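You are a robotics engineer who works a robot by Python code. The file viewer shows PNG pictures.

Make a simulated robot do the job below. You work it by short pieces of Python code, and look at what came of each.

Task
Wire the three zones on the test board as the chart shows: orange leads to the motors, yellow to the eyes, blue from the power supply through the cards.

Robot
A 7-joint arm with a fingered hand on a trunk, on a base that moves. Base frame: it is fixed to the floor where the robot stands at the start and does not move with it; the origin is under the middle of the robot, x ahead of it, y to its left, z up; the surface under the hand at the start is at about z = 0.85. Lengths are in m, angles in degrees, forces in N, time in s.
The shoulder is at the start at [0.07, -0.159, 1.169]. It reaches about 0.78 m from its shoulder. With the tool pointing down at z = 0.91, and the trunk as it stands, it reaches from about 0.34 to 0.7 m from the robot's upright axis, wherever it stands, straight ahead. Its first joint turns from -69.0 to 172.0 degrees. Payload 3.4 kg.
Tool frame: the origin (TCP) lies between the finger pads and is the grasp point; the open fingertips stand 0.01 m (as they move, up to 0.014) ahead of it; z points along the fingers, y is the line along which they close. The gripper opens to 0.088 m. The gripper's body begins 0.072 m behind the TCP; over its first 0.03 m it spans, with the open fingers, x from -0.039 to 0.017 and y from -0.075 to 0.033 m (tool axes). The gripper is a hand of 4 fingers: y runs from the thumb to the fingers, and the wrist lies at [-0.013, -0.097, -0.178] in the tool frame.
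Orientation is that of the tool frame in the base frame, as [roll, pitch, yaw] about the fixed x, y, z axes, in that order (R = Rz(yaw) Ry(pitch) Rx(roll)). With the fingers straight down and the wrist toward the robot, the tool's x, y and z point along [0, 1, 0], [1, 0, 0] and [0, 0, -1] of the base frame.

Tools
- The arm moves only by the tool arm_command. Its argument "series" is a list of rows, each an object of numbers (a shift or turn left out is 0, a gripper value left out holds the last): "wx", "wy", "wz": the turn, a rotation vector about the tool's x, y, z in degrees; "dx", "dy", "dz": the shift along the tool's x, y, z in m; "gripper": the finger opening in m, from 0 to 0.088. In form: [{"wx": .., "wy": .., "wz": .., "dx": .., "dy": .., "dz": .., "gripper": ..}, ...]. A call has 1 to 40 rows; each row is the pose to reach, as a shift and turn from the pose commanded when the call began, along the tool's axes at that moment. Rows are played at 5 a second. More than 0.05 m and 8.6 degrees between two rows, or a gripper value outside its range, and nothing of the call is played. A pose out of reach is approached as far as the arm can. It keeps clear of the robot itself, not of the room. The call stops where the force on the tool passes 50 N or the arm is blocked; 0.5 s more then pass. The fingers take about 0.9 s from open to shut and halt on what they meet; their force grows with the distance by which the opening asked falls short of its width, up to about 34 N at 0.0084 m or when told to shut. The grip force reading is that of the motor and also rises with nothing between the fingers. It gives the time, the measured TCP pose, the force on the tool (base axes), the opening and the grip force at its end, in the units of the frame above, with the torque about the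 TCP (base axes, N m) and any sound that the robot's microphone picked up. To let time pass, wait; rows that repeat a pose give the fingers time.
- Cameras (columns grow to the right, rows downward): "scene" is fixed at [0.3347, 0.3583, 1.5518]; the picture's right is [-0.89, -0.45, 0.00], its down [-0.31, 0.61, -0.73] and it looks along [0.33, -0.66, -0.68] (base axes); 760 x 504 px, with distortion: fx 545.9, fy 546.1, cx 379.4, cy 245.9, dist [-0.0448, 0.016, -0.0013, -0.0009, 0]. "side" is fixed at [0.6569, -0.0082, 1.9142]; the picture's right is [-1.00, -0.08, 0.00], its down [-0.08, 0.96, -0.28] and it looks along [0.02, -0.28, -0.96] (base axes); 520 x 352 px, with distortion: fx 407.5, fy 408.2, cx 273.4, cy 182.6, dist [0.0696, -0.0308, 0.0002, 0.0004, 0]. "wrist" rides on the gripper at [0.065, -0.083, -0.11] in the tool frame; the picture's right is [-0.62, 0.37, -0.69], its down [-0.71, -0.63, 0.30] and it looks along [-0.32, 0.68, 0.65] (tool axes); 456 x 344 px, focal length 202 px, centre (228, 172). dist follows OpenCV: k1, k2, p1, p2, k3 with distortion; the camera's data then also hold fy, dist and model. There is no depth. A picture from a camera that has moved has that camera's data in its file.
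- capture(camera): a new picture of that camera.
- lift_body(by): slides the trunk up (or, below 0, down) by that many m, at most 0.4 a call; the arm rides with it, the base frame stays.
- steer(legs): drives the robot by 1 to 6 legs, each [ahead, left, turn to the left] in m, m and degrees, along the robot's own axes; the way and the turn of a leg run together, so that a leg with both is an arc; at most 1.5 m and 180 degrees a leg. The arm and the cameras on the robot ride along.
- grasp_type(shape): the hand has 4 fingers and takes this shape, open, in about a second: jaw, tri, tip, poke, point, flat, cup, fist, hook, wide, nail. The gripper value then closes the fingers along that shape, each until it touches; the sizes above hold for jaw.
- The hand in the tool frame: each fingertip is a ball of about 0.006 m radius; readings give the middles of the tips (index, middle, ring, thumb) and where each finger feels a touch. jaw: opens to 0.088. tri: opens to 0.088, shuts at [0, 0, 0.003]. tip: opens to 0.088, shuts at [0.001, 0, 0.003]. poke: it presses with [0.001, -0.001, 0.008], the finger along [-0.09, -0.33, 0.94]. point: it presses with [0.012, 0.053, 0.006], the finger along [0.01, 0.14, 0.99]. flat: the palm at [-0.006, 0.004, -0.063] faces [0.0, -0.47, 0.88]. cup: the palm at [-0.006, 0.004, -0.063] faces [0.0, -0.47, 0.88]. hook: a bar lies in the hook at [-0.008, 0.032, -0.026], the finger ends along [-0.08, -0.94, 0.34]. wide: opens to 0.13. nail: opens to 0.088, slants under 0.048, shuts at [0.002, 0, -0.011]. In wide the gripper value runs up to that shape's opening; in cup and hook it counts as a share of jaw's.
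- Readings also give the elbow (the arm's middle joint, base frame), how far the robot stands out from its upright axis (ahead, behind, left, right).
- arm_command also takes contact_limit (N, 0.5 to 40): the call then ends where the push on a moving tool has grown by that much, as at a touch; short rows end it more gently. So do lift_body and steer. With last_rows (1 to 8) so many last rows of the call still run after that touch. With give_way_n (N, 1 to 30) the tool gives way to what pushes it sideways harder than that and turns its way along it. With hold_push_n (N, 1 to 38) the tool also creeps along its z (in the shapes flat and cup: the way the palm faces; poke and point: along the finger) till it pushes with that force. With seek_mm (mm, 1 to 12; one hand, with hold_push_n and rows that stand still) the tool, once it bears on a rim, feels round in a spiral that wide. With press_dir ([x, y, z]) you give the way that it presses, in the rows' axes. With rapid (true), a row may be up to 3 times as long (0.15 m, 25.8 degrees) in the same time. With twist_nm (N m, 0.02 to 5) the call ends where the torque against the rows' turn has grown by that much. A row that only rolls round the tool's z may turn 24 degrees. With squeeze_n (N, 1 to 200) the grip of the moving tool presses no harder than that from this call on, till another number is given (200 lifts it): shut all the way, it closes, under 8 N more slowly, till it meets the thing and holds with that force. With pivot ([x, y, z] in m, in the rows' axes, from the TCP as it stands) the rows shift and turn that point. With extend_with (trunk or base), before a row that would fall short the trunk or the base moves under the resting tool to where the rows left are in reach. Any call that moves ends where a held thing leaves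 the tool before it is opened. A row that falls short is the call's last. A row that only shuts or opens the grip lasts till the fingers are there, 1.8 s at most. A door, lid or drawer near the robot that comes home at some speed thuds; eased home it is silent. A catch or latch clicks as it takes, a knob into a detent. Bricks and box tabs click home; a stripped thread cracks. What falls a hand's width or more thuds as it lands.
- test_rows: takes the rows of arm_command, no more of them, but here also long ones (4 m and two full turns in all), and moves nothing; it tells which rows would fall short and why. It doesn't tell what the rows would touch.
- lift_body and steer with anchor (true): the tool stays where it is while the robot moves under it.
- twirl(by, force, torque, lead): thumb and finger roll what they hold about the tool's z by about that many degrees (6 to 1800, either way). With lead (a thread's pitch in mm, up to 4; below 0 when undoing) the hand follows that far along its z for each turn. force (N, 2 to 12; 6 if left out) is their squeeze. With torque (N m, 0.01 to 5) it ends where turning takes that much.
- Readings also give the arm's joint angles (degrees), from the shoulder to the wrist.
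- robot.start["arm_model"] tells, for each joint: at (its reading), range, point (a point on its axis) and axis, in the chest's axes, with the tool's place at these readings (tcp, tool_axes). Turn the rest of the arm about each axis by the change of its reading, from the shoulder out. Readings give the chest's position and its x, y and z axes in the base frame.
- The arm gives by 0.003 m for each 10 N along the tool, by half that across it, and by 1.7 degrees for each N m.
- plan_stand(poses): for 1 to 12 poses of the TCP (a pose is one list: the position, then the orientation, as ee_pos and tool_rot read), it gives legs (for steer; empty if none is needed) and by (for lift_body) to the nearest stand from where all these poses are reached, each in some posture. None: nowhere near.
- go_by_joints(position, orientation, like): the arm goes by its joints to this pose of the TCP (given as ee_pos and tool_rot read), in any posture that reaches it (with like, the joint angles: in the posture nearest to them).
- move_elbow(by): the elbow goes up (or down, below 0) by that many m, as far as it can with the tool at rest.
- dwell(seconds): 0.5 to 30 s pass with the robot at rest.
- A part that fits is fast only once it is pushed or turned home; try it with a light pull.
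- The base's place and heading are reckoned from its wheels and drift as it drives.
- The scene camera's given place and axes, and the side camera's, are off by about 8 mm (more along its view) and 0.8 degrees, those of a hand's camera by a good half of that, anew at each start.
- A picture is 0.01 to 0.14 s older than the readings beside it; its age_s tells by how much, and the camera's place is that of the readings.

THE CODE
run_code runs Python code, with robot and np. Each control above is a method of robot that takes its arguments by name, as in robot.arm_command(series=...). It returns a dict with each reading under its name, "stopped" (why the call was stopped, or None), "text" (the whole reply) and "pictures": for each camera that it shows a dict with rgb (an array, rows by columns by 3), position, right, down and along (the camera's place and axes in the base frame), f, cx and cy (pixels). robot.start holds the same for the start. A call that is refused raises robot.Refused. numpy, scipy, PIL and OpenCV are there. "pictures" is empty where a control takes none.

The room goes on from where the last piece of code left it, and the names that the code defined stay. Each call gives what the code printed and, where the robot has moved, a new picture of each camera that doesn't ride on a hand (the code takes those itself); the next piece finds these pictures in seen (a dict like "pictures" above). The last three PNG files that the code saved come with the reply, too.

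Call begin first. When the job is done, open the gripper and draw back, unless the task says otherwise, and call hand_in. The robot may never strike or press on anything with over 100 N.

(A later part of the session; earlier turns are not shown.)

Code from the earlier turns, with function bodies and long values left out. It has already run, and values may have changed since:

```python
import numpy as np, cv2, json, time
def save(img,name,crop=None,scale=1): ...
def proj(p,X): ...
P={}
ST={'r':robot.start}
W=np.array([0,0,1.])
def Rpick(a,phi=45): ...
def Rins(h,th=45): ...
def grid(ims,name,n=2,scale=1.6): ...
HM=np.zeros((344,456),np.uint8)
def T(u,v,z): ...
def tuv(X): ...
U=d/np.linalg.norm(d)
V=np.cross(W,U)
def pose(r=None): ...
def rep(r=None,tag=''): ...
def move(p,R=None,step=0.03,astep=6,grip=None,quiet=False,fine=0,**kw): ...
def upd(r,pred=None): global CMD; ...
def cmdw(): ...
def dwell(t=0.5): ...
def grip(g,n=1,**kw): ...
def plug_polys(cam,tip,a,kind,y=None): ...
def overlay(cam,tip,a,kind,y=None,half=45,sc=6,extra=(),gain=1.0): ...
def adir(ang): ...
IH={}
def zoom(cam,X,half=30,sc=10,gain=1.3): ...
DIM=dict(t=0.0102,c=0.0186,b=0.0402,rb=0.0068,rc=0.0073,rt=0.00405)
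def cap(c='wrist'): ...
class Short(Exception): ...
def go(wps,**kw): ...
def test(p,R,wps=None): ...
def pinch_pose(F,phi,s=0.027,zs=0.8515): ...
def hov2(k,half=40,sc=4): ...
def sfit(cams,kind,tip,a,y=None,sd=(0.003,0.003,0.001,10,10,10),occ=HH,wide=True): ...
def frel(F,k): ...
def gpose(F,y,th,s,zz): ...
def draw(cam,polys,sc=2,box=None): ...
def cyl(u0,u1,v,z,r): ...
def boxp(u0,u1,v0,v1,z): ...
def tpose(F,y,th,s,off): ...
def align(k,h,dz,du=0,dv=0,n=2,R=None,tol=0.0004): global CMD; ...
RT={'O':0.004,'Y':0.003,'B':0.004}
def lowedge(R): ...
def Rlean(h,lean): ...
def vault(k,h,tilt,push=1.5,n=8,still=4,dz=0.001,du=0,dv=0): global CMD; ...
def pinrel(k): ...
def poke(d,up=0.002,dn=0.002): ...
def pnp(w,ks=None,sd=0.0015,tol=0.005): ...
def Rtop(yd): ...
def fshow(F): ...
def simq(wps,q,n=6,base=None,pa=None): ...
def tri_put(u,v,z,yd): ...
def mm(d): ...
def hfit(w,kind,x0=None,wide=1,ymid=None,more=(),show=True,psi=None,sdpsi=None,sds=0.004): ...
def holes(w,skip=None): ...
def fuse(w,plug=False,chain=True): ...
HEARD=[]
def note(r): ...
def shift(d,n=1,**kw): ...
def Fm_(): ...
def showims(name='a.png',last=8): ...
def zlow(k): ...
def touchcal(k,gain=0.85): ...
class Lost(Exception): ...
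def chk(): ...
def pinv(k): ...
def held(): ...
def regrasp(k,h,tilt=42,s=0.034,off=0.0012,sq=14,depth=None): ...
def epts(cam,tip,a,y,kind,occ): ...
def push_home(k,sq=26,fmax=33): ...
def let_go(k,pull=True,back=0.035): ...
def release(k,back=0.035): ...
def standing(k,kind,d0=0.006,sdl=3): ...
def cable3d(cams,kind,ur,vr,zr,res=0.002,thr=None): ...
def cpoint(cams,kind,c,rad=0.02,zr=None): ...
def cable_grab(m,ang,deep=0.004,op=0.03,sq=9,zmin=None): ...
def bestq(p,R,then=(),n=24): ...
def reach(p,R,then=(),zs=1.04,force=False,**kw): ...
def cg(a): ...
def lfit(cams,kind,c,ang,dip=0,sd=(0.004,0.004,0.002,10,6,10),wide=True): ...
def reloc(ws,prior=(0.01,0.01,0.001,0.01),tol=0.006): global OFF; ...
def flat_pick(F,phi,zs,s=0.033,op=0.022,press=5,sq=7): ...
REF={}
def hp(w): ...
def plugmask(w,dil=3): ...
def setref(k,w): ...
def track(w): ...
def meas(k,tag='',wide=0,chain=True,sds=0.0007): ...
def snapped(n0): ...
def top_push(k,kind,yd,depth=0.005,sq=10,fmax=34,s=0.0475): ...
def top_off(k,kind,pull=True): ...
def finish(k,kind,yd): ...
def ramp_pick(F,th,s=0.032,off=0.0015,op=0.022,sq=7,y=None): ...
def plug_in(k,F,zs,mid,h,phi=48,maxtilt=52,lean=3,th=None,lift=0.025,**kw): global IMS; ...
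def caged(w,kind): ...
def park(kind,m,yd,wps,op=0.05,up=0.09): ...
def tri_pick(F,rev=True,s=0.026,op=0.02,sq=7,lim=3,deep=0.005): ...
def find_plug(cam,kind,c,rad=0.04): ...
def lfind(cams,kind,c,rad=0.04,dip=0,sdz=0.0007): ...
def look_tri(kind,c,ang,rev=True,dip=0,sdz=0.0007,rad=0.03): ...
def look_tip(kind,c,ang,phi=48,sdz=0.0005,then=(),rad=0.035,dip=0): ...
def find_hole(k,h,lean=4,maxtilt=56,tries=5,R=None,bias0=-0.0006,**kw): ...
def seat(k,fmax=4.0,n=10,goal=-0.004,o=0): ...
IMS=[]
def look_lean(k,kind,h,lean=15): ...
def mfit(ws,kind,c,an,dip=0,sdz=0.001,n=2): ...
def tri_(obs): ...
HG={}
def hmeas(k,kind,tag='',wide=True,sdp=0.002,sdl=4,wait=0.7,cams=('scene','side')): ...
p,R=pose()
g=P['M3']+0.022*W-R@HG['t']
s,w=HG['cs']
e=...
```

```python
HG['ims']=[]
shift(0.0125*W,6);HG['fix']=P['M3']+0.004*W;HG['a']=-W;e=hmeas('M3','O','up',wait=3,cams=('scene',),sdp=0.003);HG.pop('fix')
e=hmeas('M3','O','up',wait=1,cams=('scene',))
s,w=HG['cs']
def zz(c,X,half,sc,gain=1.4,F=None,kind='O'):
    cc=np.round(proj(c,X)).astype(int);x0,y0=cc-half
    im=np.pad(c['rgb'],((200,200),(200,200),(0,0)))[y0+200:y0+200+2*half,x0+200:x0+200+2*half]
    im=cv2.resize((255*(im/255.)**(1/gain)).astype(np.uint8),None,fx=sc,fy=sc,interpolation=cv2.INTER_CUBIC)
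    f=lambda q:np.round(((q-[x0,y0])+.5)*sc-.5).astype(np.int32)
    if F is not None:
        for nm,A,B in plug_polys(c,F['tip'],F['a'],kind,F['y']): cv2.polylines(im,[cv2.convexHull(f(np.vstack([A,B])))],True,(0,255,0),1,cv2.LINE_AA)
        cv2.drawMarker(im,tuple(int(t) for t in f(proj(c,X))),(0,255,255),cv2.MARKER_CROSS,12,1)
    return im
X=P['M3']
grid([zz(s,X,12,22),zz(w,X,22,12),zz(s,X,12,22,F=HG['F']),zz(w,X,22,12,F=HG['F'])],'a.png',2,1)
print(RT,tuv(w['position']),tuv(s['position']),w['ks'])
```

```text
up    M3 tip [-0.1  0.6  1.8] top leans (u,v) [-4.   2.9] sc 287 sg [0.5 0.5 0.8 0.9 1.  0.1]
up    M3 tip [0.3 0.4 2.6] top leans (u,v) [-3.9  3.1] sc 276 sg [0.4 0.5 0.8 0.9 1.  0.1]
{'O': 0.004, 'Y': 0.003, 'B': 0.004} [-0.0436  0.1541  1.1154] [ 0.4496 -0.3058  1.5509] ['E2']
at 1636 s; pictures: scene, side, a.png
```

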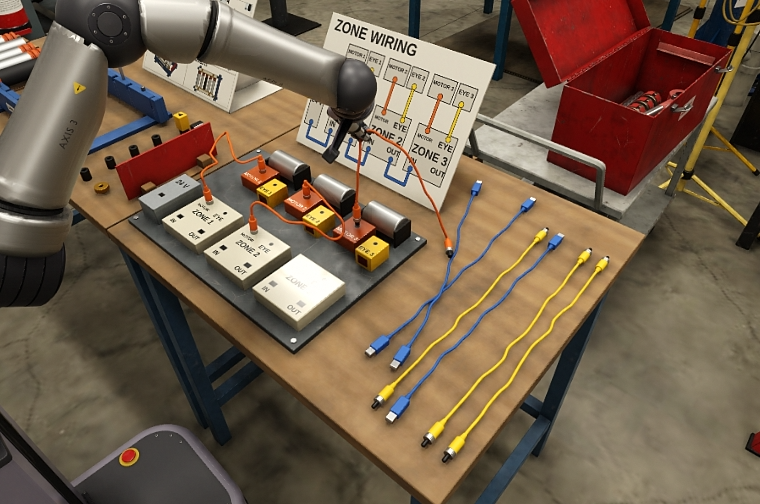

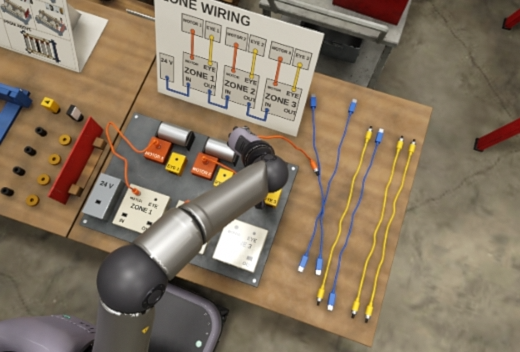

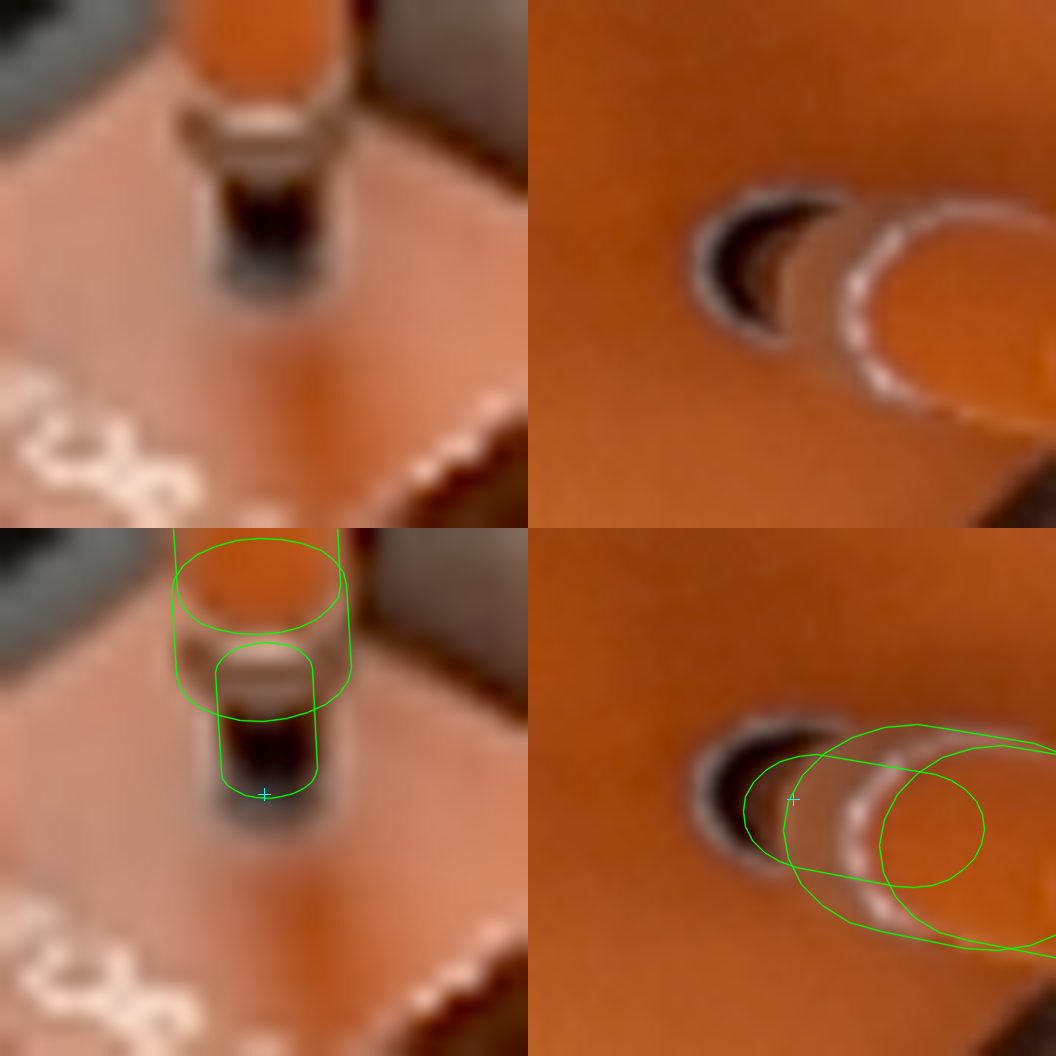

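```python
HG['ims']=[];ims=[]
shift(-0.0008*U-0.0004*V,2)
for i in range(7):
    e=hmeas('M3','O','dn%d'%i,wait=0.8,cams=('scene',),sdp=0.002,sdl=5);s,w=HG['cs']
    ims.append(np.vstack([zz(s,P['M3']+0.008*W,16,8),zz(w,P['M3'],32,4)]));print('     tcp',mm(w['tool'][0]-P['M3']))
    if np.degrees(np.arccos(-HG['a'][2]))>9: break
    shift(-0.0014*W,2)
grid(ims,'a.png',len(ims),0.85)
```

```text
dn0   M3 tip [-0.7 -0.9  3.9] top leans (u,v) [-2.7  3.7] sc 289 sg [0.4 0.5 0.7 0.8 1.  0.1]
     tcp [ -9.5  33.7 172.9]
dn1   M3 tip [-0.8 -1.4  2.3] top leans (u,v) [-2.7  3.3] sc 283 sg [0.4 0.5 0.7 0.8 0.9 0.1]
     tcp [ -9.9  33.1 170.9]
dn2   M3 tip [-0.3 -1.3  1.4] top leans (u,v) [-2.8  3.6] sc 288 sg [0.4 0.5 0.8 0.8 1.  0.1]
     tcp [ -9.1  33.2 170.2]
dn3   M3 tip [-1.   0.4 -0.6] top leans (u,v) [-2.8  3.5] sc 293 sg [0.4 0.5 0.8 0.8 0.9 0.1]
     tcp [-10.   34.8 168.8]
dn4   M3 tip [ 4.1 -1.8 -5.1] top leans (u,v) [-4.   1.8] sc 229 sg [0.4 0.5 0.8 1.1 1.3 0.1]
     tcp [ -9.4  34.8 166.9]
dn5   M3 tip [ 6.  -3.1 -4.6] top leans (u,v) [-4.9  1.8] sc 225 sg [0.5 0.5 0.8 1.5 1.5 0.1]
     tcp [ -8.6  33.6 166.8]
dn6   M3 tip [ 4.2 -4.7 -4.4] top leans (u,v) [-10.4  -4.9] sc 186 sg [0.5 0.5 0.9 2.1 1.6 0.1]
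     tcp [ -9.3  32.8 164.8]
at 1649 s; pictures: scene, side, a.png
```

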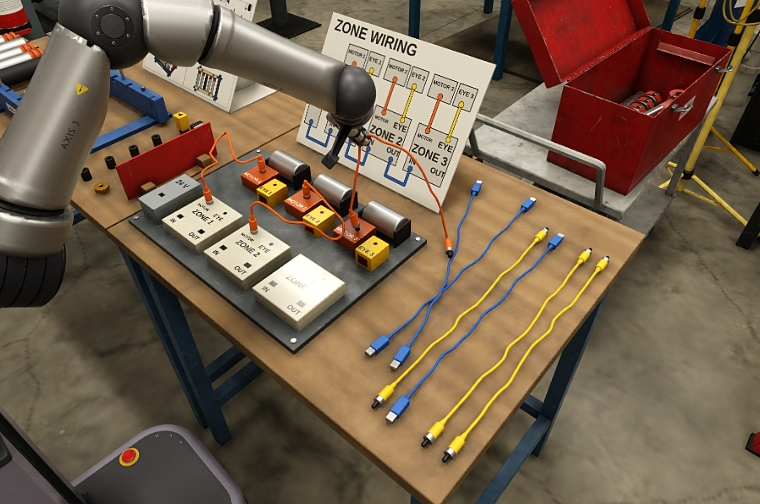

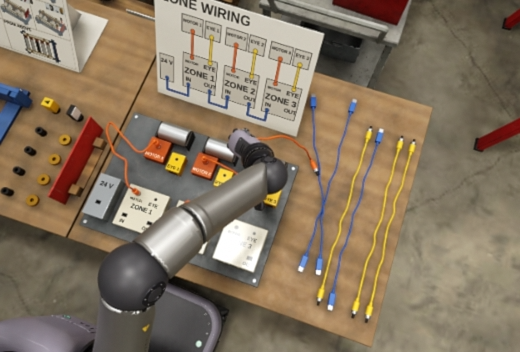

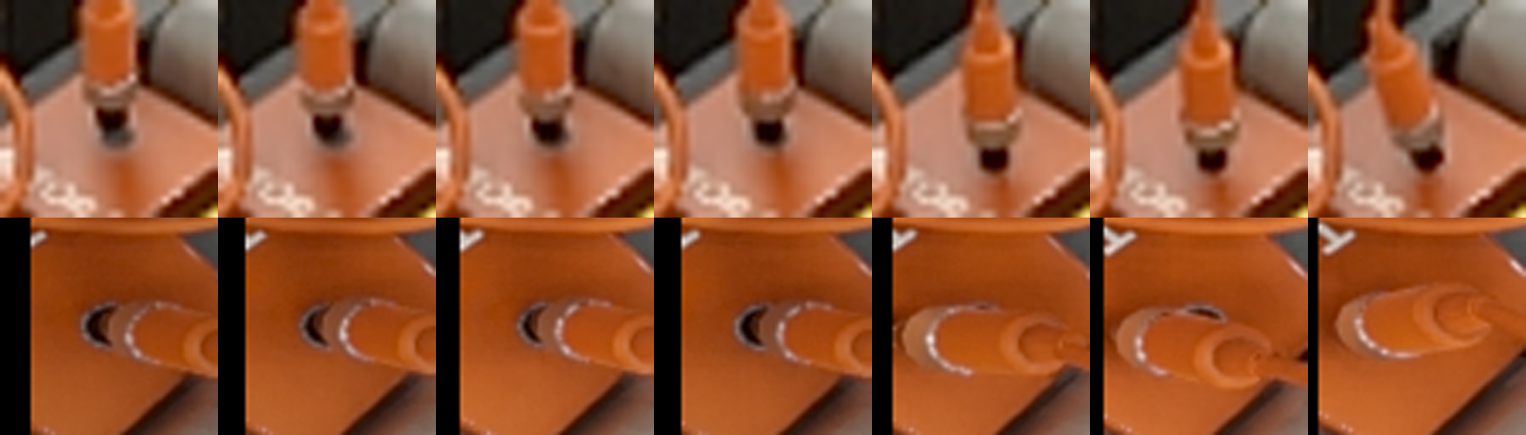

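```python
def hsurf(k,kind,tag='',wait=0.7,sdp=0.005,sdz=0.0004,sdl=6):
    note(dwell(wait));w=fuse(cap(),chain=False);s=cap('scene');t0=HG['F']['tip'].copy();t0[2]=P[k][2]+0.0003
    Fh=sfit([s,w],kind,t0,-W,HG.get('y',U),sd=(sdp,sdp,sdz,sdl,sdl,10),occ=HM)
    HG.update(a=Fh['a'],F=Fh,cs=[s,w]);print('%-6s'%tag,'tcp',mm(w['tool'][0]-P[k]),end=' ');frel(Fh,k)
    HG['ims'].append(np.vstack([zz(s,P[k]+0.008*W,16,8,F=Fh,kind=kind),zz(w,P[k],32,4,F=Fh,kind=kind)]));return Fh['tip']-P[k]
HG['ims']=[]
shift(0.002*W,2);e=hsurf('M3','O','s0')
for i in range(6):
    d=-e*[1,1,0];L=np.linalg.norm(d);shift(d*min(0.8,0.003/L),3);e=hsurf('M3','O','s%d'%(i+1))
grid(HG['ims'],'a.png',7,0.85)
```

```text
s0     tcp [ -9.4  34.5 166.4] M3 tip [ 9.7 -7.3  0.3] top leans (u,v) [-7.6  1.8] sc 354 sg [0.3 0.3 0.3 0.7 0.7 0.1]
s1     tcp [-11.9  35.6 166.5] M3 tip [ 9.6 -7.7  0.4] top leans (u,v) [-11.6   1.9] sc 350 sg [0.3 0.3 0.3 0.8 0.8 0.1]
s2     tcp [-13.9  38.2 165.6] M3 tip [ 9.  -6.3  0.2] top leans (u,v) [-6.5  2.6] sc 328 sg [0.5 0.5 0.3 1.1 1.3 0.1]
s3     tcp [-15.7  39.2 166.9] M3 tip [-2.9 -1.   0.3] top leans (u,v) [-1.7  1.7] sc 345 sg [0.3 0.3 0.4 0.7 0.8 0.1]
s4     tcp [-14.3  39.1 167.2] M3 tip [-2.9 -1.2  0.4] top leans (u,v) [-5.  -0.2] sc 371 sg [0.3 0.3 0.4 0.7 0.7 0.1]
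s5     tcp [-11.9  40.5 166.5] M3 tip [-2.9 -1.5  0.3] top leans (u,v) [-0.7  1.6] sc 339 sg [0.3 0.3 0.4 0.6 0.7 0.1]
s6     tcp [ -9.4  42.3 166.5] M3 tip [-2.4 -1.6  0.4] top leans (u,v) [0.1 4.6] sc 334 sg [0.3 0.3 0.4 0.7 0.8 0.1]
at 1661 s; pictures: scene, side, a.png
```

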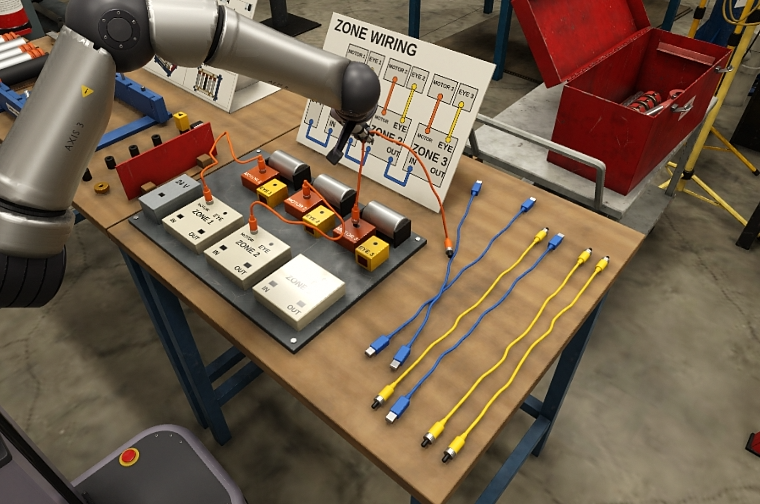

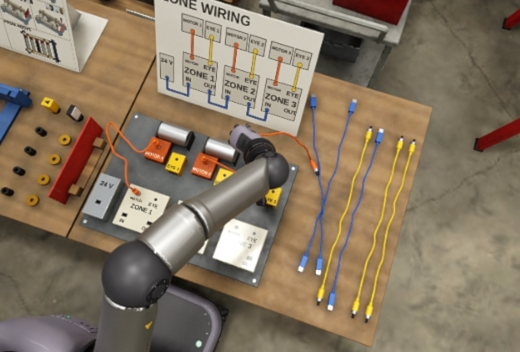

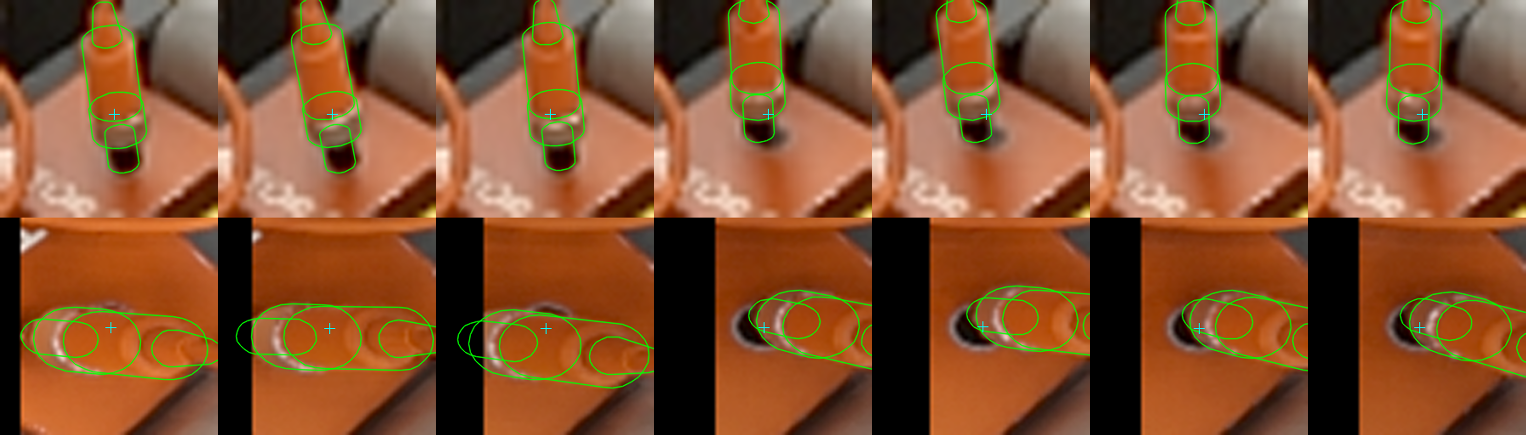

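```python
def hfree(k,kind,L,tag='',wait=1.0,sdp=0.002,sdz=0.0004,sdl=3,xy=None):
    note(dwell(wait));w=fuse(cap(),chain=False);s=cap('scene');t0=(HG['F']['tip'] if xy is None else xy).copy();t0[2]=(w['tool'][0][2]+pose()[0][2])/2-L
    Fh=sfit([s,w],kind,t0,-W,HG.get('y',U),sd=(sdp,sdp,sdz,sdl,sdl,10),occ=HM)
    HG.update(a=Fh['a'],F=Fh,cs=[s,w]);print('%-6s'%tag,'tcp',mm(w['tool'][0]-P[k]),end=' ');frel(Fh,k);return Fh['tip']-P[k]
def snapim(k,kind):
    s,w=HG['cs'];HG['ims'].append(np.vstack([zz(s,P[k]+0.008*W,16,8),zz(w,P[k],32,4)]))
HG['ims']=[];k='M3';L=0.1673
shift(-0.007*V+0.005*W,3)
for aim in [(0,0),(-.0007,.0007),(0,.0012)]:
    aim=aim[0]*U+aim[1]*V
    e=hfree(k,'O',L,'hang',2.5,0.004,xy=P[k])
    for i in range(3):
        d=aim+0.003*W-e
        if np.linalg.norm(d*[1,1,.3])<0.0006: break
        shift(d*0.8,2);e=hfree(k,'O',L,'hang',2.0)
    snapim(k,'O');shift(-(e[2]+0.0045)*W,1);e=hfree(k,'O',L,'drop',0.8,0.005,0.003,8,xy=P[k]);snapim(k,'O')
    if np.linalg.norm(e[:2])<0.002 and e[2]<-0.0025 and HG['a'][2]<-0.98: break
    shift(0.008*W,4)
grid(HG['ims'],'a.png',len(HG['ims']),0.95)
```

```text
hang   tcp [-10.3  34.8 170.6] M3 tip [-1.2 -2.2  3.4] top leans (u,v) [-2.8  3.7] sc 355 sg [0.3 0.3 0.4 0.7 0.7 0.1]
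hang   tcp [ -8.6  37.4 171.9] M3 tip [0.2 2.8 4.1] top leans (u,v) [ 0.  -0.3] sc 350 sg [0.3 0.3 0.3 0.6 0.5 0.1]
hang   tcp [ -8.8  34.9 170.4] M3 tip [ 0.8 -0.1  2.9] top leans (u,v) [-2.8  2.8] sc 357 sg [0.3 0.3 0.3 0.6 0.7 0.1]
hang   tcp [ -8.8  34.9 170.4] M3 tip [ 0.8 -0.3  3. ] top leans (u,v) [-1.7  0.5] sc 355 sg [0.3 0.3 0.4 0.6 0.8 0.1]
drop   tcp [ -9.   34.3 163.3] M3 tip [ -6.8 -18.6   0.2] top leans (u,v) [ 0.4 -0.5] sc 307 sg [0.3 0.4 0.7 0.7 0.8 0.1]
hang   tcp [ -9.6  34.7 171. ] M3 tip [ 1.6 -0.   3.6] top leans (u,v) [-3.4  0.5] sc 280 sg [0.3 0.4 0.4 0.7 0.9 0.1]
hang   tcp [-11.3  34.7 169.4] M3 tip [-1.3 -0.7  1.7] top leans (u,v) [-3.6  2.4] sc 342 sg [0.4 0.3 0.4 0.8 0.8 0.1]
hang   tcp [-11.1  37.1 171.8] M3 tip [-2.2  2.3  4.8] top leans (u,v) [ 0.2 -0.7] sc 354 sg [0.3 0.3 0.3 0.5 0.6 0.1]
hang   tcp [-10.5  34.9 170.2] M3 tip [ 0.  -0.9  2.6] top leans (u,v) [-2.3  1.2] sc 354 sg [0.3 0.3 0.4 0.7 0.7 0.1]
drop   tcp [-10.5  34.3 163.6] M3 tip [-8.1 -7.2  0.7] top leans (u,v) [  5.2 -13. ] sc 291 sg [0.4 0.4 0.8 0.8 0.7 0.1]
hang   tcp [-10.3  36.1 171.6] M3 tip [1.1 4.  4.4] top leans (u,v) [-2.4 -1.1] sc 246 sg [0.4 0.4 0.4 0.8 0.9 0.1]
hang   tcp [-10.4  32.8 169.4] M3 tip [ 0.3 -1.2  2. ] top leans (u,v) [-4.   1.8] sc 361 sg [0.2 0.3 0.3 0.6 0.7 0.1]
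hang   tcp [ -9.8  34.9 170.6] M3 tip [ 0.8 -1.5  3.2] top leans (u,v) [-2.9  2. ] sc 348 sg [0.3 0.3 0.4 0.6 0.7 0.1]
hang   tcp [-11.8  37.5 169.8] M3 tip [ 0.6 -0.9  2.5] top leans (u,v) [-4.2  3.7] sc 334 sg [0.2 0.3 0.4 0.6 0.7 0.1]
drop   tcp [-11.   37.2 163.4] M3 tip [-3.7 -9.4 -3.6] top leans (u,v) [-0.6 -0.8] sc 286 sg [0.3 0.4 0.8 1.2 1.2 0.1]
at 1706 s; pictures: scene, side, a.png
```

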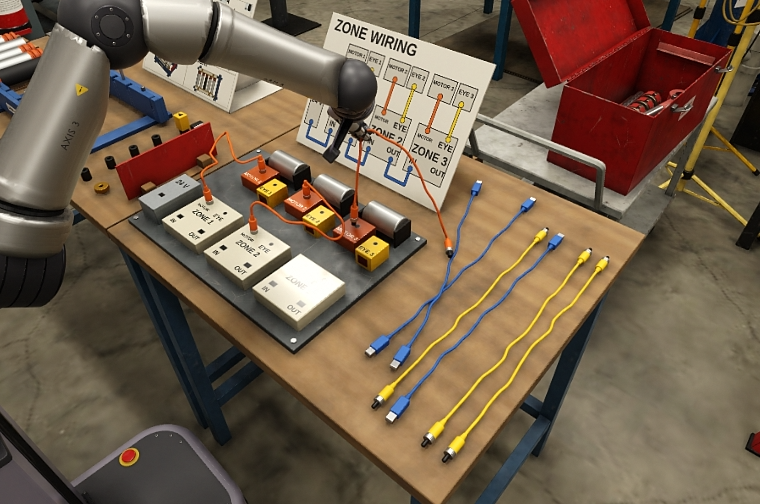

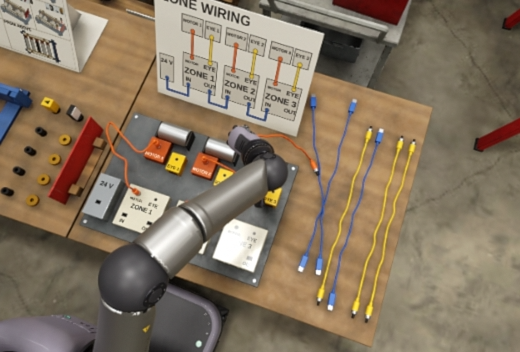

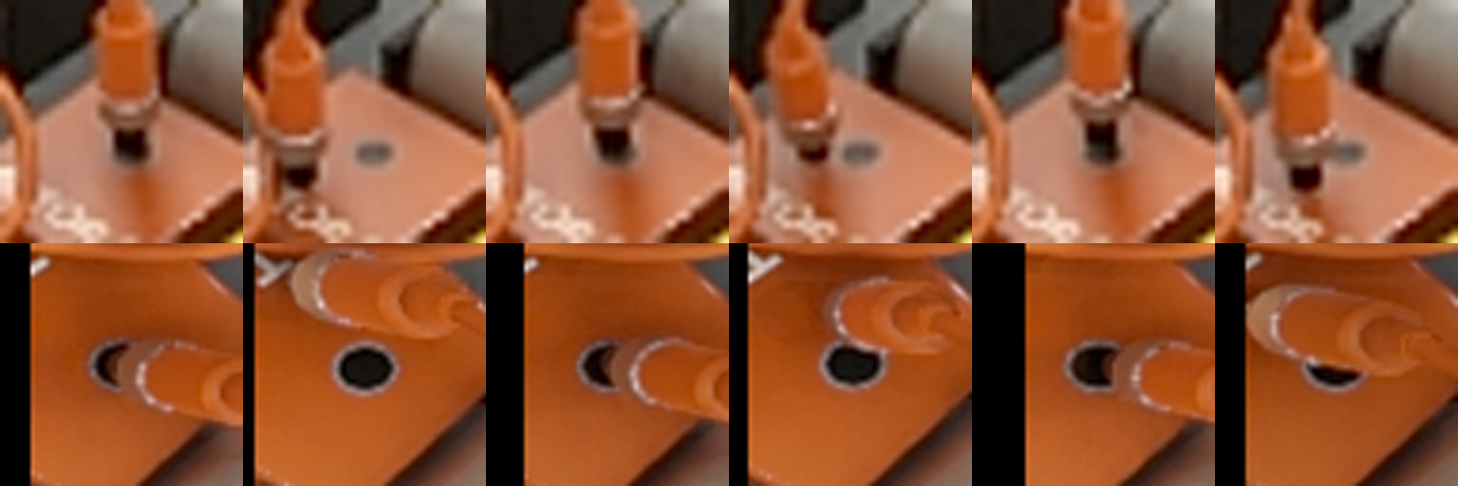

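```python
R1=Rins(adir(80),35)
go([(T(-.10,.28,1.09),R1),(T(-.072,.075,1.09),R1),(T(-.072,.075,1.064),R1)],step=0.015,quiet=True);dwell(1.5)
ims=[cap('scene')['rgb'][130:350,230:490]]
wps=[]
for a in (15,30,45,60,72,80):
    r_=0.172;wps.append((T(-.068+0.035*np.sin(np.radians(a)),.043+r_*np.sin(np.radians(a))*0.98+0.012*(a<40),.8912+r_*np.cos(np.radians(a))*0.97+0.004*(a>70)),Rins(adir(78),max(0,35-a*0.55))))
for p,R in wps: print(tuv(p))
go(wps[:3],step=0.01,quiet=True,contact_limit=4);ims.append(cap('scene')['rgb'][130:350,230:490])
go(wps[3:],step=0.01,quiet=True,contact_limit=4);dwell(0.5);ims.append(cap('scene')['rgb'][130:350,230:490])
w=fuse(cap(),chain=False)
grid(ims,'a.png',3,2);save(w['rgb'],'b.png',None,1.6)
```

```text
[-0.0589  0.0986  1.0524]
[-0.0505  0.1393  1.0357]
[-0.0433  0.1622  1.0092]
[-0.0377  0.189   0.9746]
[-0.0347  0.2033  0.9468]
[-0.0335  0.209   0.9242]
at 1728 s; pictures: scene, side, a.png, b.png
```

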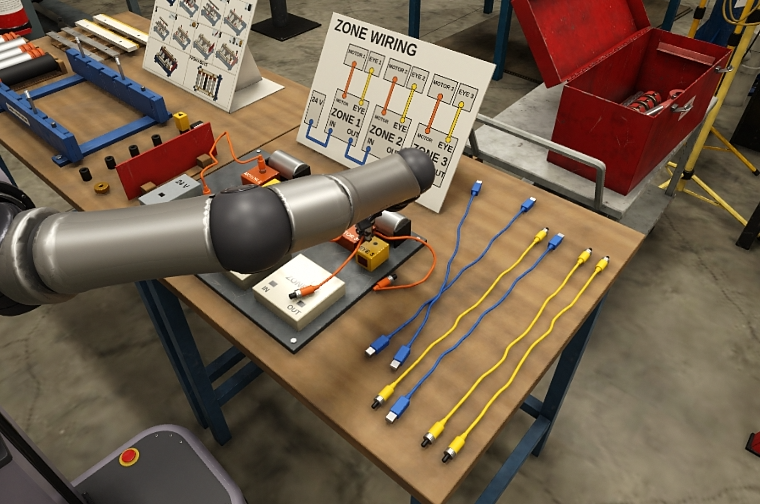

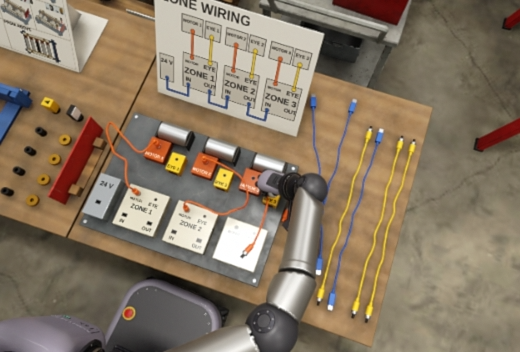

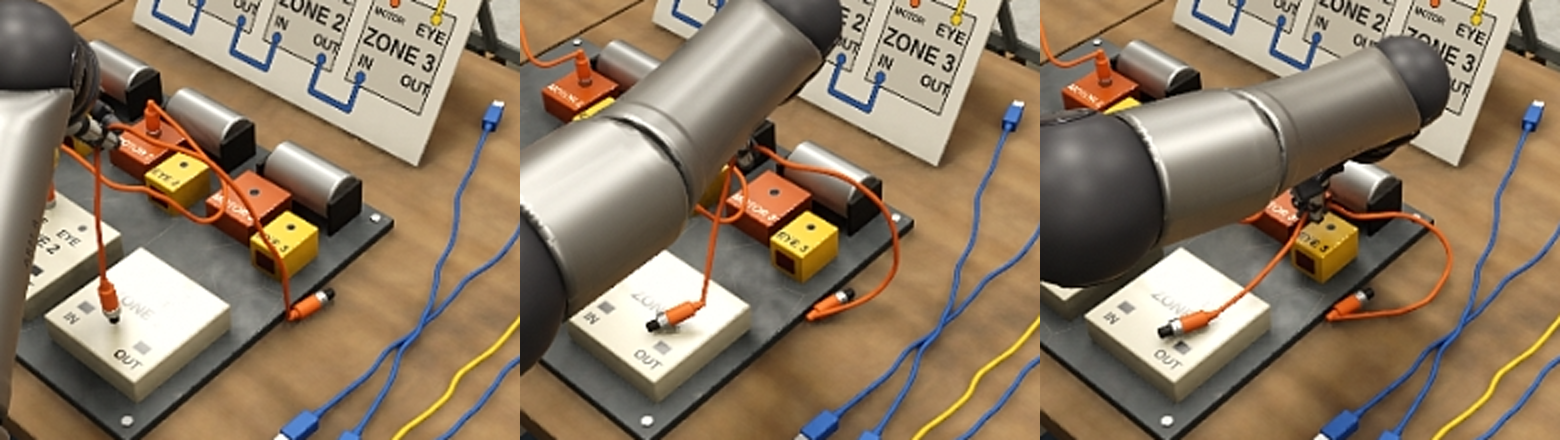

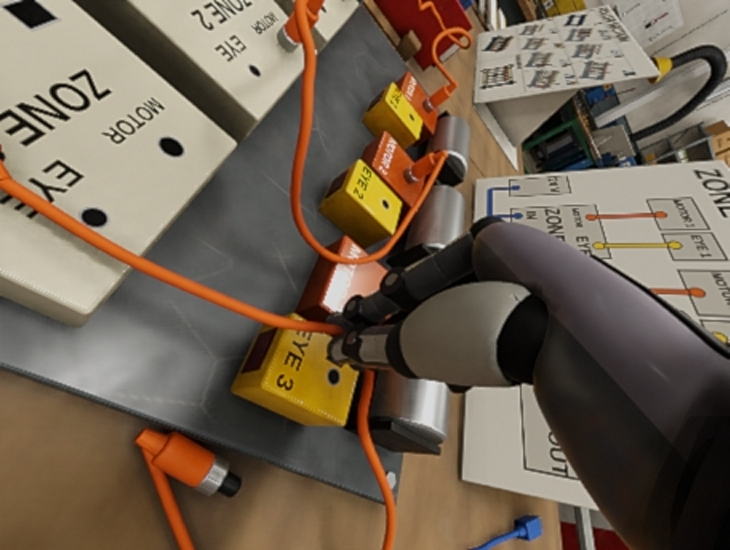

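```python
p,R=cmdw();move(p-0.008*W,R,step=0.005,quiet=True,contact_limit=3);grip(0.03,3);p,R=cmdw();move(p+0.05*W,R,step=0.015,quiet=True)
F,im,w=look_tip('O',(-.046,.062,.8987),-100)
grid([im],'a.png',1,1.5)
```

```text
found [150.508  -0.033   0.07  294.   ]
O centre [-0.034   0.0695  0.8998] ang/dip [-62.3   2.4] y [-0.89 -0.46 -0.  ] sc 92 sg [0.4 0.4 0.5 1.5 2.2 0.1]
at 1736 s; pictures: scene, side, a.png
```

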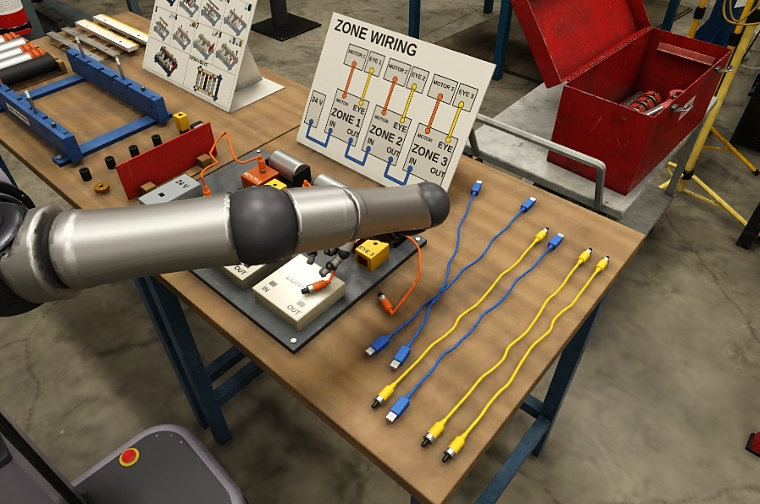

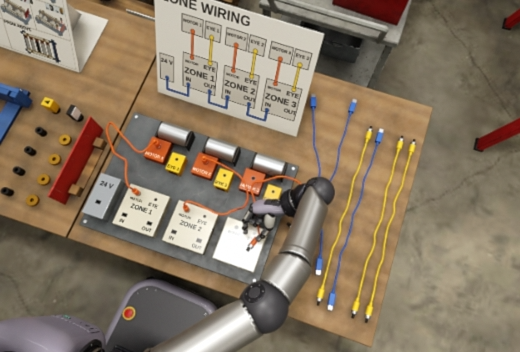

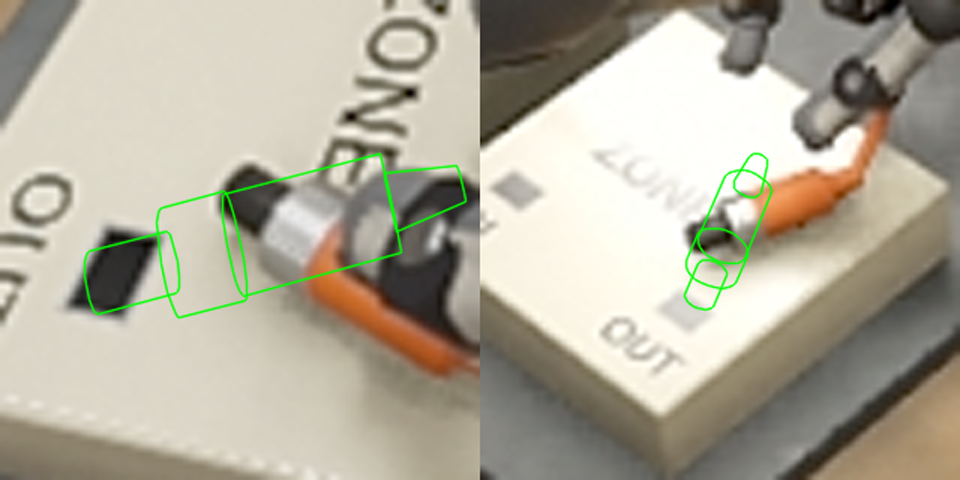

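```python
F,im,w=look_tip('O',(-.026,.09,.8987),-112)
grid([im,cv2.resize(w['rgb'],(640,483))[:320]],'a.png',1,1.3)
```

```text
found [345.599  -0.032   0.081 252.   ]
O centre [-0.0307  0.0844  0.8989] ang/dip [-110.4    0.8] y [-0.94  0.35  0.  ] sc 192 sg [0.5 0.4 0.5 0.9 1.5 0.1]
at 1737 s; pictures: scene, side, a.png
```

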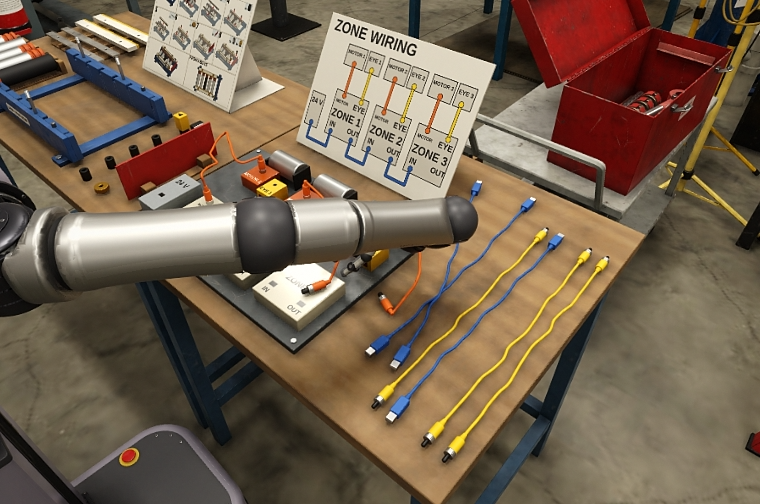

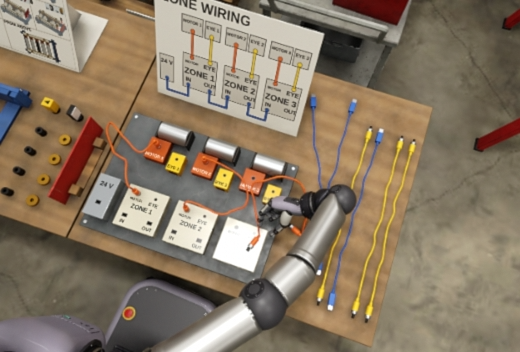

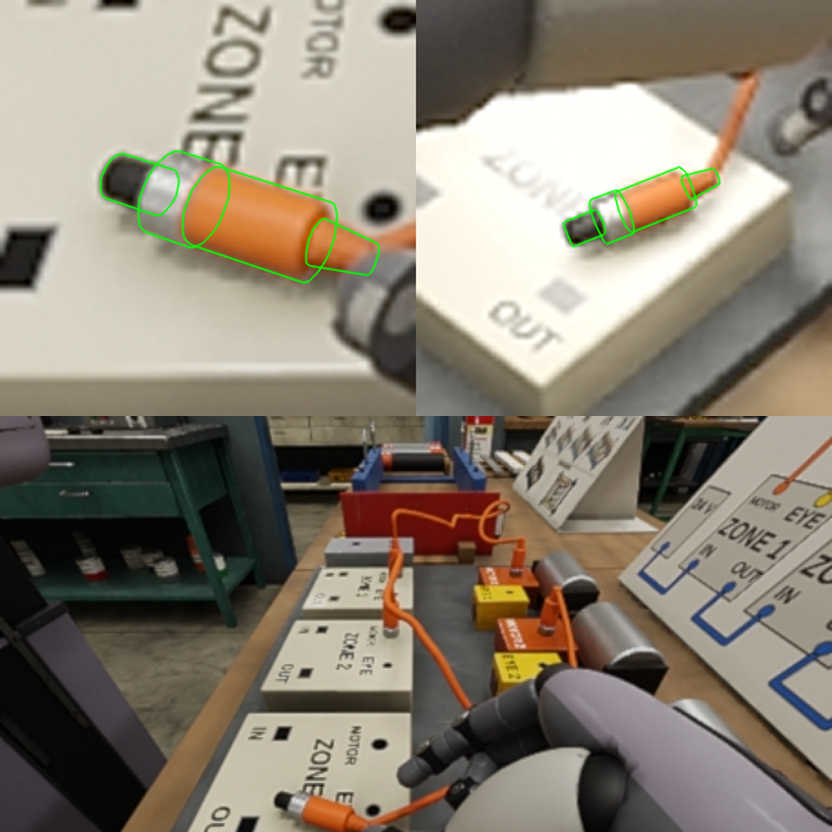

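```python
print(DIM)
def plug_in(k,F,zs,mid,h,phi=48,maxtilt=52,lean=3,s=0.030,lift=0.025,bias0=-0.0012,tries=4,**kw):
    global IMS
    IMS=[];kind=F['kind'];REF.clear()
    g,Rp=pinch_pose(F,phi,s,zs)
    CW=[(g+lift*W,Rp)]+mid+[(P[k]+0.06*W,Rins(adir(h),42))]
    if ST['r']['shape']!='tip': upd(robot.grasp_type(shape='tip'))
    grip(0.022,1);rest=[(g,Rp)]+CW+[(P[k]+0.025*W,Rins(adir(h),maxtilt))]
    reach(g+0.035*W,Rp,rest);t=test(None,None,rest)
    if not t.startswith('every'): print(t);return False
    F1,im=flat_pick(F,phi,zs,s=s,**kw)
    if F1 is None or not held(): save(im,'a.png');print('no grasp');return False
    ok=False;h0=IH['h'].copy()
    try:
        go([(g+0.012*W,Rp)],quiet=True,step=0.006);dwell(0.5);hfit(cap(),kind);chk();IMS.append(dict(IH,k=k,tag='lift'))
        if IH['h'][0]>0.0345 or IH['h'][1]<-0.002:
            print('poor hold: put back');move(g+0.001*W,Rp,step=0.005,quiet=True,contact_limit=2);grip(0.022,2);move(g+0.035*W,Rp,quiet=True);showims('b.png',4);return False
        go(CW,quiet=True,step=0.035,astep=8);hfit(cap(),kind);chk()
        ok=find_hole(k,h,lean=lean,maxtilt=maxtilt,tries=tries,bias0=bias0);print('found',ok)
    except (Lost,Short) as e: print('EXC',e)
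    REF.clear();showims('b.png',4 if ok else 8);rep();return ok
mid=[(T(-.05,.13,.96),Rpick(adir(-95),12)),(T(-.075,.19,.97),Rins(adir(100),25))]
ok=plug_in('M3',F,.8912,mid,h=100)
```

```text
{'t': 0.0102, 'c': 0.0186, 'b': 0.0402, 'rb': 0.0068, 'rc': 0.0073, 'rt': 0.00405}
O centre [-0.0306  0.0842  0.899 ] ang/dip [-110.9    1.3] y [-0.93  0.36  0.  ] sc 152 sg [0.4 0.3 0.5 1.  1.4 0.1]
tips above surface [5.7 6.5] touch [True, False, False, True] [0.5, -1.1, 4.2] lateral -0.9
hand [30.1  1.6 40.6  2.   0.2  0. ] sc 173
  w 0.0032 gf 6.9
hand [29.6  1.  38.6  0.5 -0.1  0. ] sc 171
hand [30.1  1.  39.4 -1.  -0.1  0. ] sc 144
 hover tip [0.8 1.1 9.5] lean [-0.  4.] h [30.3  0.4 40.1 -0.9  0. ] sc159 F [ 0.3  0.3 -0.2] gf 2.8 3 ncc0.00
 over  tip [ 0.7 -1.   4.3] lean [-1.  4.] h [30.3  0.2 40.5 -0.9  0. ] sc157 F [-0.2  0.1 -0.1] gf 3.5 3 ncc0.95
 poke  tip [-0.2  0.3 -0.7] lean [ 1. -1.] h [29.7  0.9 35.6 -0.6  0. ] sc128 F [-0.5  0.3  0.9] gf 3.6 3 ncc0.94
 more  tip [-0.4  0.5 -1.3] lean [ 1. -1.] h [29.2  0.6 35.4 -0.7  0. ] sc112 F [0.3 0.4 2.8] gf 6.9 3 ncc0.94
 seat  tip [-1.   1.1 -1.3] lean [ 1. -3.] h [28.6  0.7 33.7 -0.4  0. ] sc121 F [ 0.  -0.   3.4] gf 7.0 3 ncc0.93
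 seat  tip [-0.4  0.4 -1.8] lean [ 1. -0.] h [28.7  0.7 36.2 -0.5  0. ] sc114 F [-0.3  0.2  4. ] gf 6.6 3 ncc0.94
 seat  tip [-0.3  0.6 -3.1] lean [ 1. -1.] h [28.6  0.8 35.2 -0.7  0. ] sc96 F [-0.6  0.1  4.1] gf 7.7 3 ncc0.94
found True
 t 1759.0 uvz [-0.0885  0.2435  0.9181] Fuvw [-0.8  0.4  4.8] w 0.0008 gf 7.7 q [ 104   58   58   84  -28  -41 -124]   {'mean force': [0.57, -0.17, 4.12], 'touch': [[0.0001, 0.0082, 0.005], None, None, [-0.0012, -0.0063, 0.0028]]}
at 1759 s; pictures: scene, side, b.png
```

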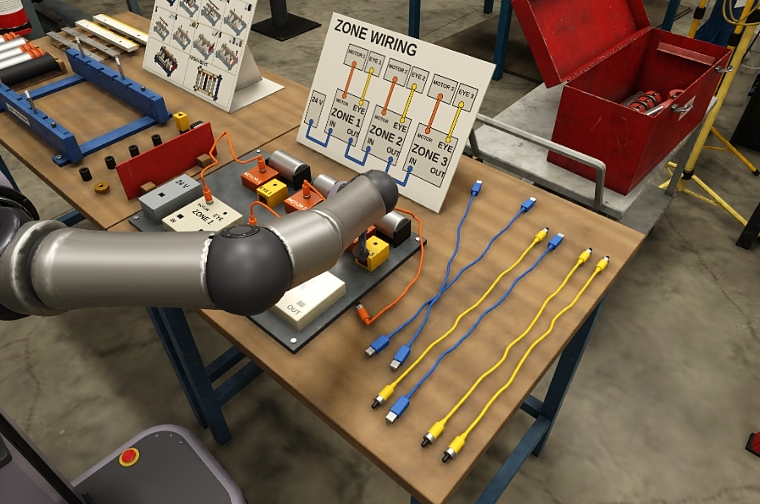

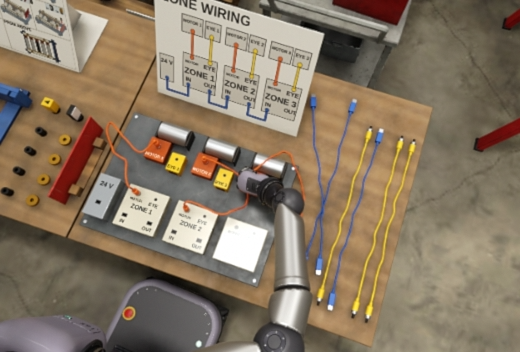

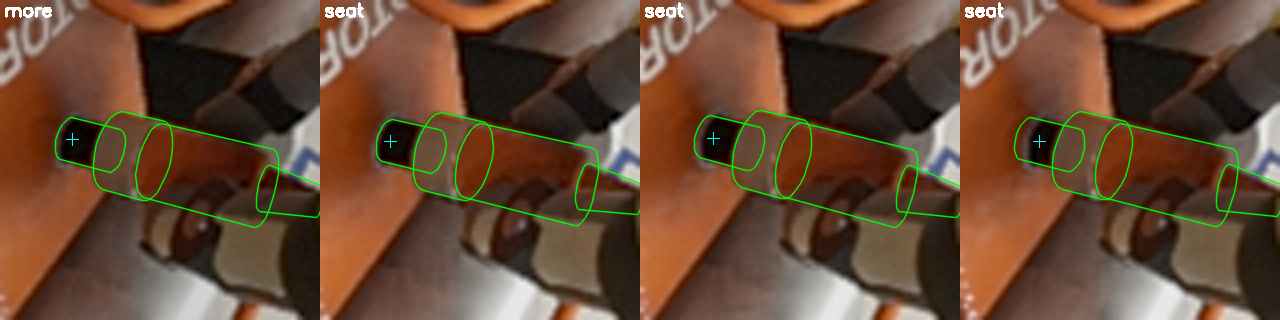

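```python
e=seat('M3',fmax=5.0,n=4,goal=-0.004)
if e[2]<-0.003: ok=finish('M3','O',90)
```

```text
seat  tip [-0.6  0.6 -3.5] lean [ 1. -0.] h [28.4  0.7 36.2 -0.5  0. ] sc96 F [-0.2 -0.2  5.4] gf 6.8 2 ncc0.00
 seat  tip [-0.6  0.7 -3.5] lean [ 1. -1.] h [28.5  0.7 35.  -0.7  0. ] sc91 F [-0.2  0.5  4.8] gf 7.3 2 ncc0.00
 seat  tip [-1.   1.1 -3.9] lean [ 1. -3.] h [28.3  0.7 33.7 -1.   0. ] sc90 F [-0.5  0.3  5.9] gf 7.2 2 ncc0.00
M3 tip [ 0.1  0.1 -3.8] top leans (u,v) [-0.3 -0.4] sc 147 sg [0.3 0.3 0.7 1.5 1.8 0.1]
  at plug [-0.2  0.5  0.4] 2 None None [ 0.4  0.1 -0. ]
zoom origin 161 178 scale 4
  push z 46.6 [-0.4 -0.1  0.3] 5.2 [1, None, None, -4]
  push z 43.5 [-0.6 -1.5  1.4] 7.1 []
  push z 43.3 [ 0.2 -1.7  5. ] 10.2 [-1, None, None, None]
  push z 43.2 [-0.1 -0.8  8. ] 10.1 [-1, None, None, None]
zoom origin 164 179 scale 4
  push z 43.0 [-0.4 -1.3 13.1] 10.1 [-2, None, None, None]
  push z 42.9 [-1.  -0.2 16.6] 9.8 [-1, None, None, None]
  push z 41.1 [-0.8 -0.5 21.5] 10.2 [-1, None, None, None]
  push z 41.0 [-0.6 -0.4 24.2] 9.8 [-1, None, None, None]
  push z 40.6 [-0.3 -2.9 27.6] 10.2 [-1, None, None, None]
  push z 40.4 [ 0.1 -1.6 32.6] 10.0 [-1, None, None, None]
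  push z 40.6 [ 0.1 -1.8 35.9] 9.6 [-1, None, None, None]
zoom origin 167 178 scale 4
home False
 t 1792.3 uvz [-0.0921  0.2441  0.932 ] Fuvw [-0.6 -2.2 35.7] w 0.0 gf 9.6 q [137  10   1 100 -12   1   0]   {'mean force': [0.21, 1.83, 35.89], 'touch': [[0.0046, -0.0006, 0.0037], None, None, None]}
at 1792 s; pictures: scene, side, a.png
```

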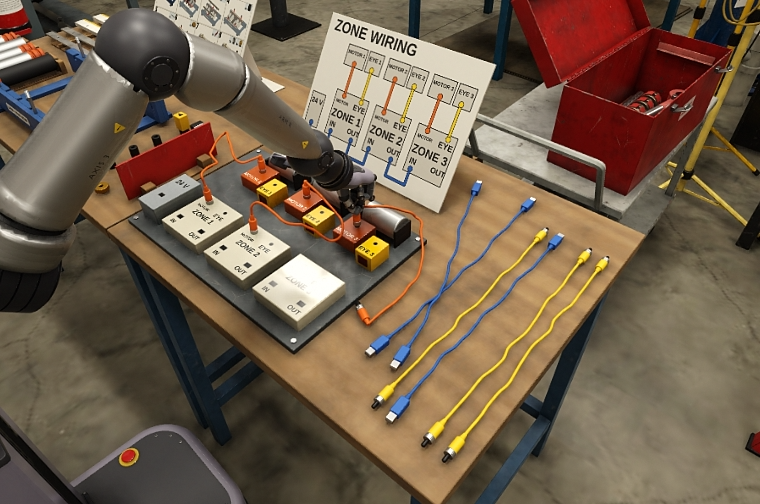

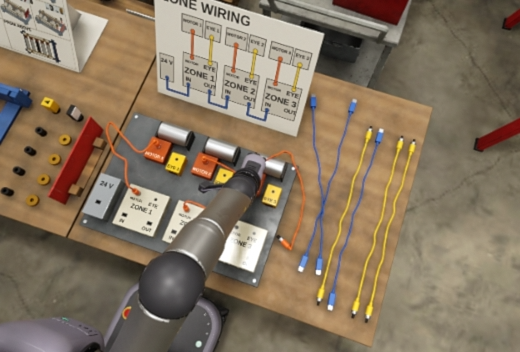

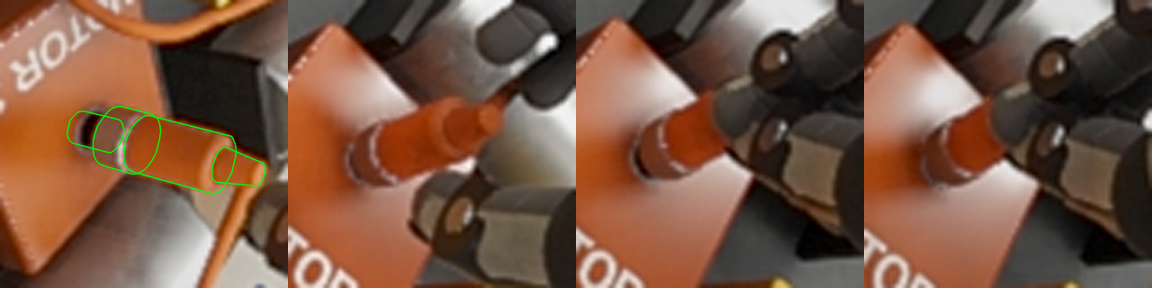

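```python
print(HEARD[-3:])
wq=cap();shift(0.011*W,3);note(dwell(0.5));print(Fm_(),mm(pose()[0]-P['M3']));note(grip(0.024,2));shift(0.012*W,3,contact_limit=3);note(dwell(0.5))
F,w=standing('M3','O',0.007,3);s=cap('scene')
print(HEARD[-2:])
grid([zz(wq,P['M3']+0.03*W,45,6),zz(w,P['M3']+0.03*W,45,6,F=F),zz(s,P['M3']+0.03*W,27,10,F=F)],'a.png',3,0.95)
```

```text
[(991.6, 'snap'), (1181.2, 'snap'), (1302.4, 'snap')]
[ 0.4991 -1.7886 17.7   ] [-2.4 -0.4 40.8]
M3 tip [ 0.   0.1 -6.4] top leans (u,v) [-1.3  3.6] sc 152 sg [0.3 0.3 1.  1.  1.2 0.1]
[(1181.2, 'snap'), (1302.4, 'snap')]
at 1799 s; pictures: scene, side, a.png
```

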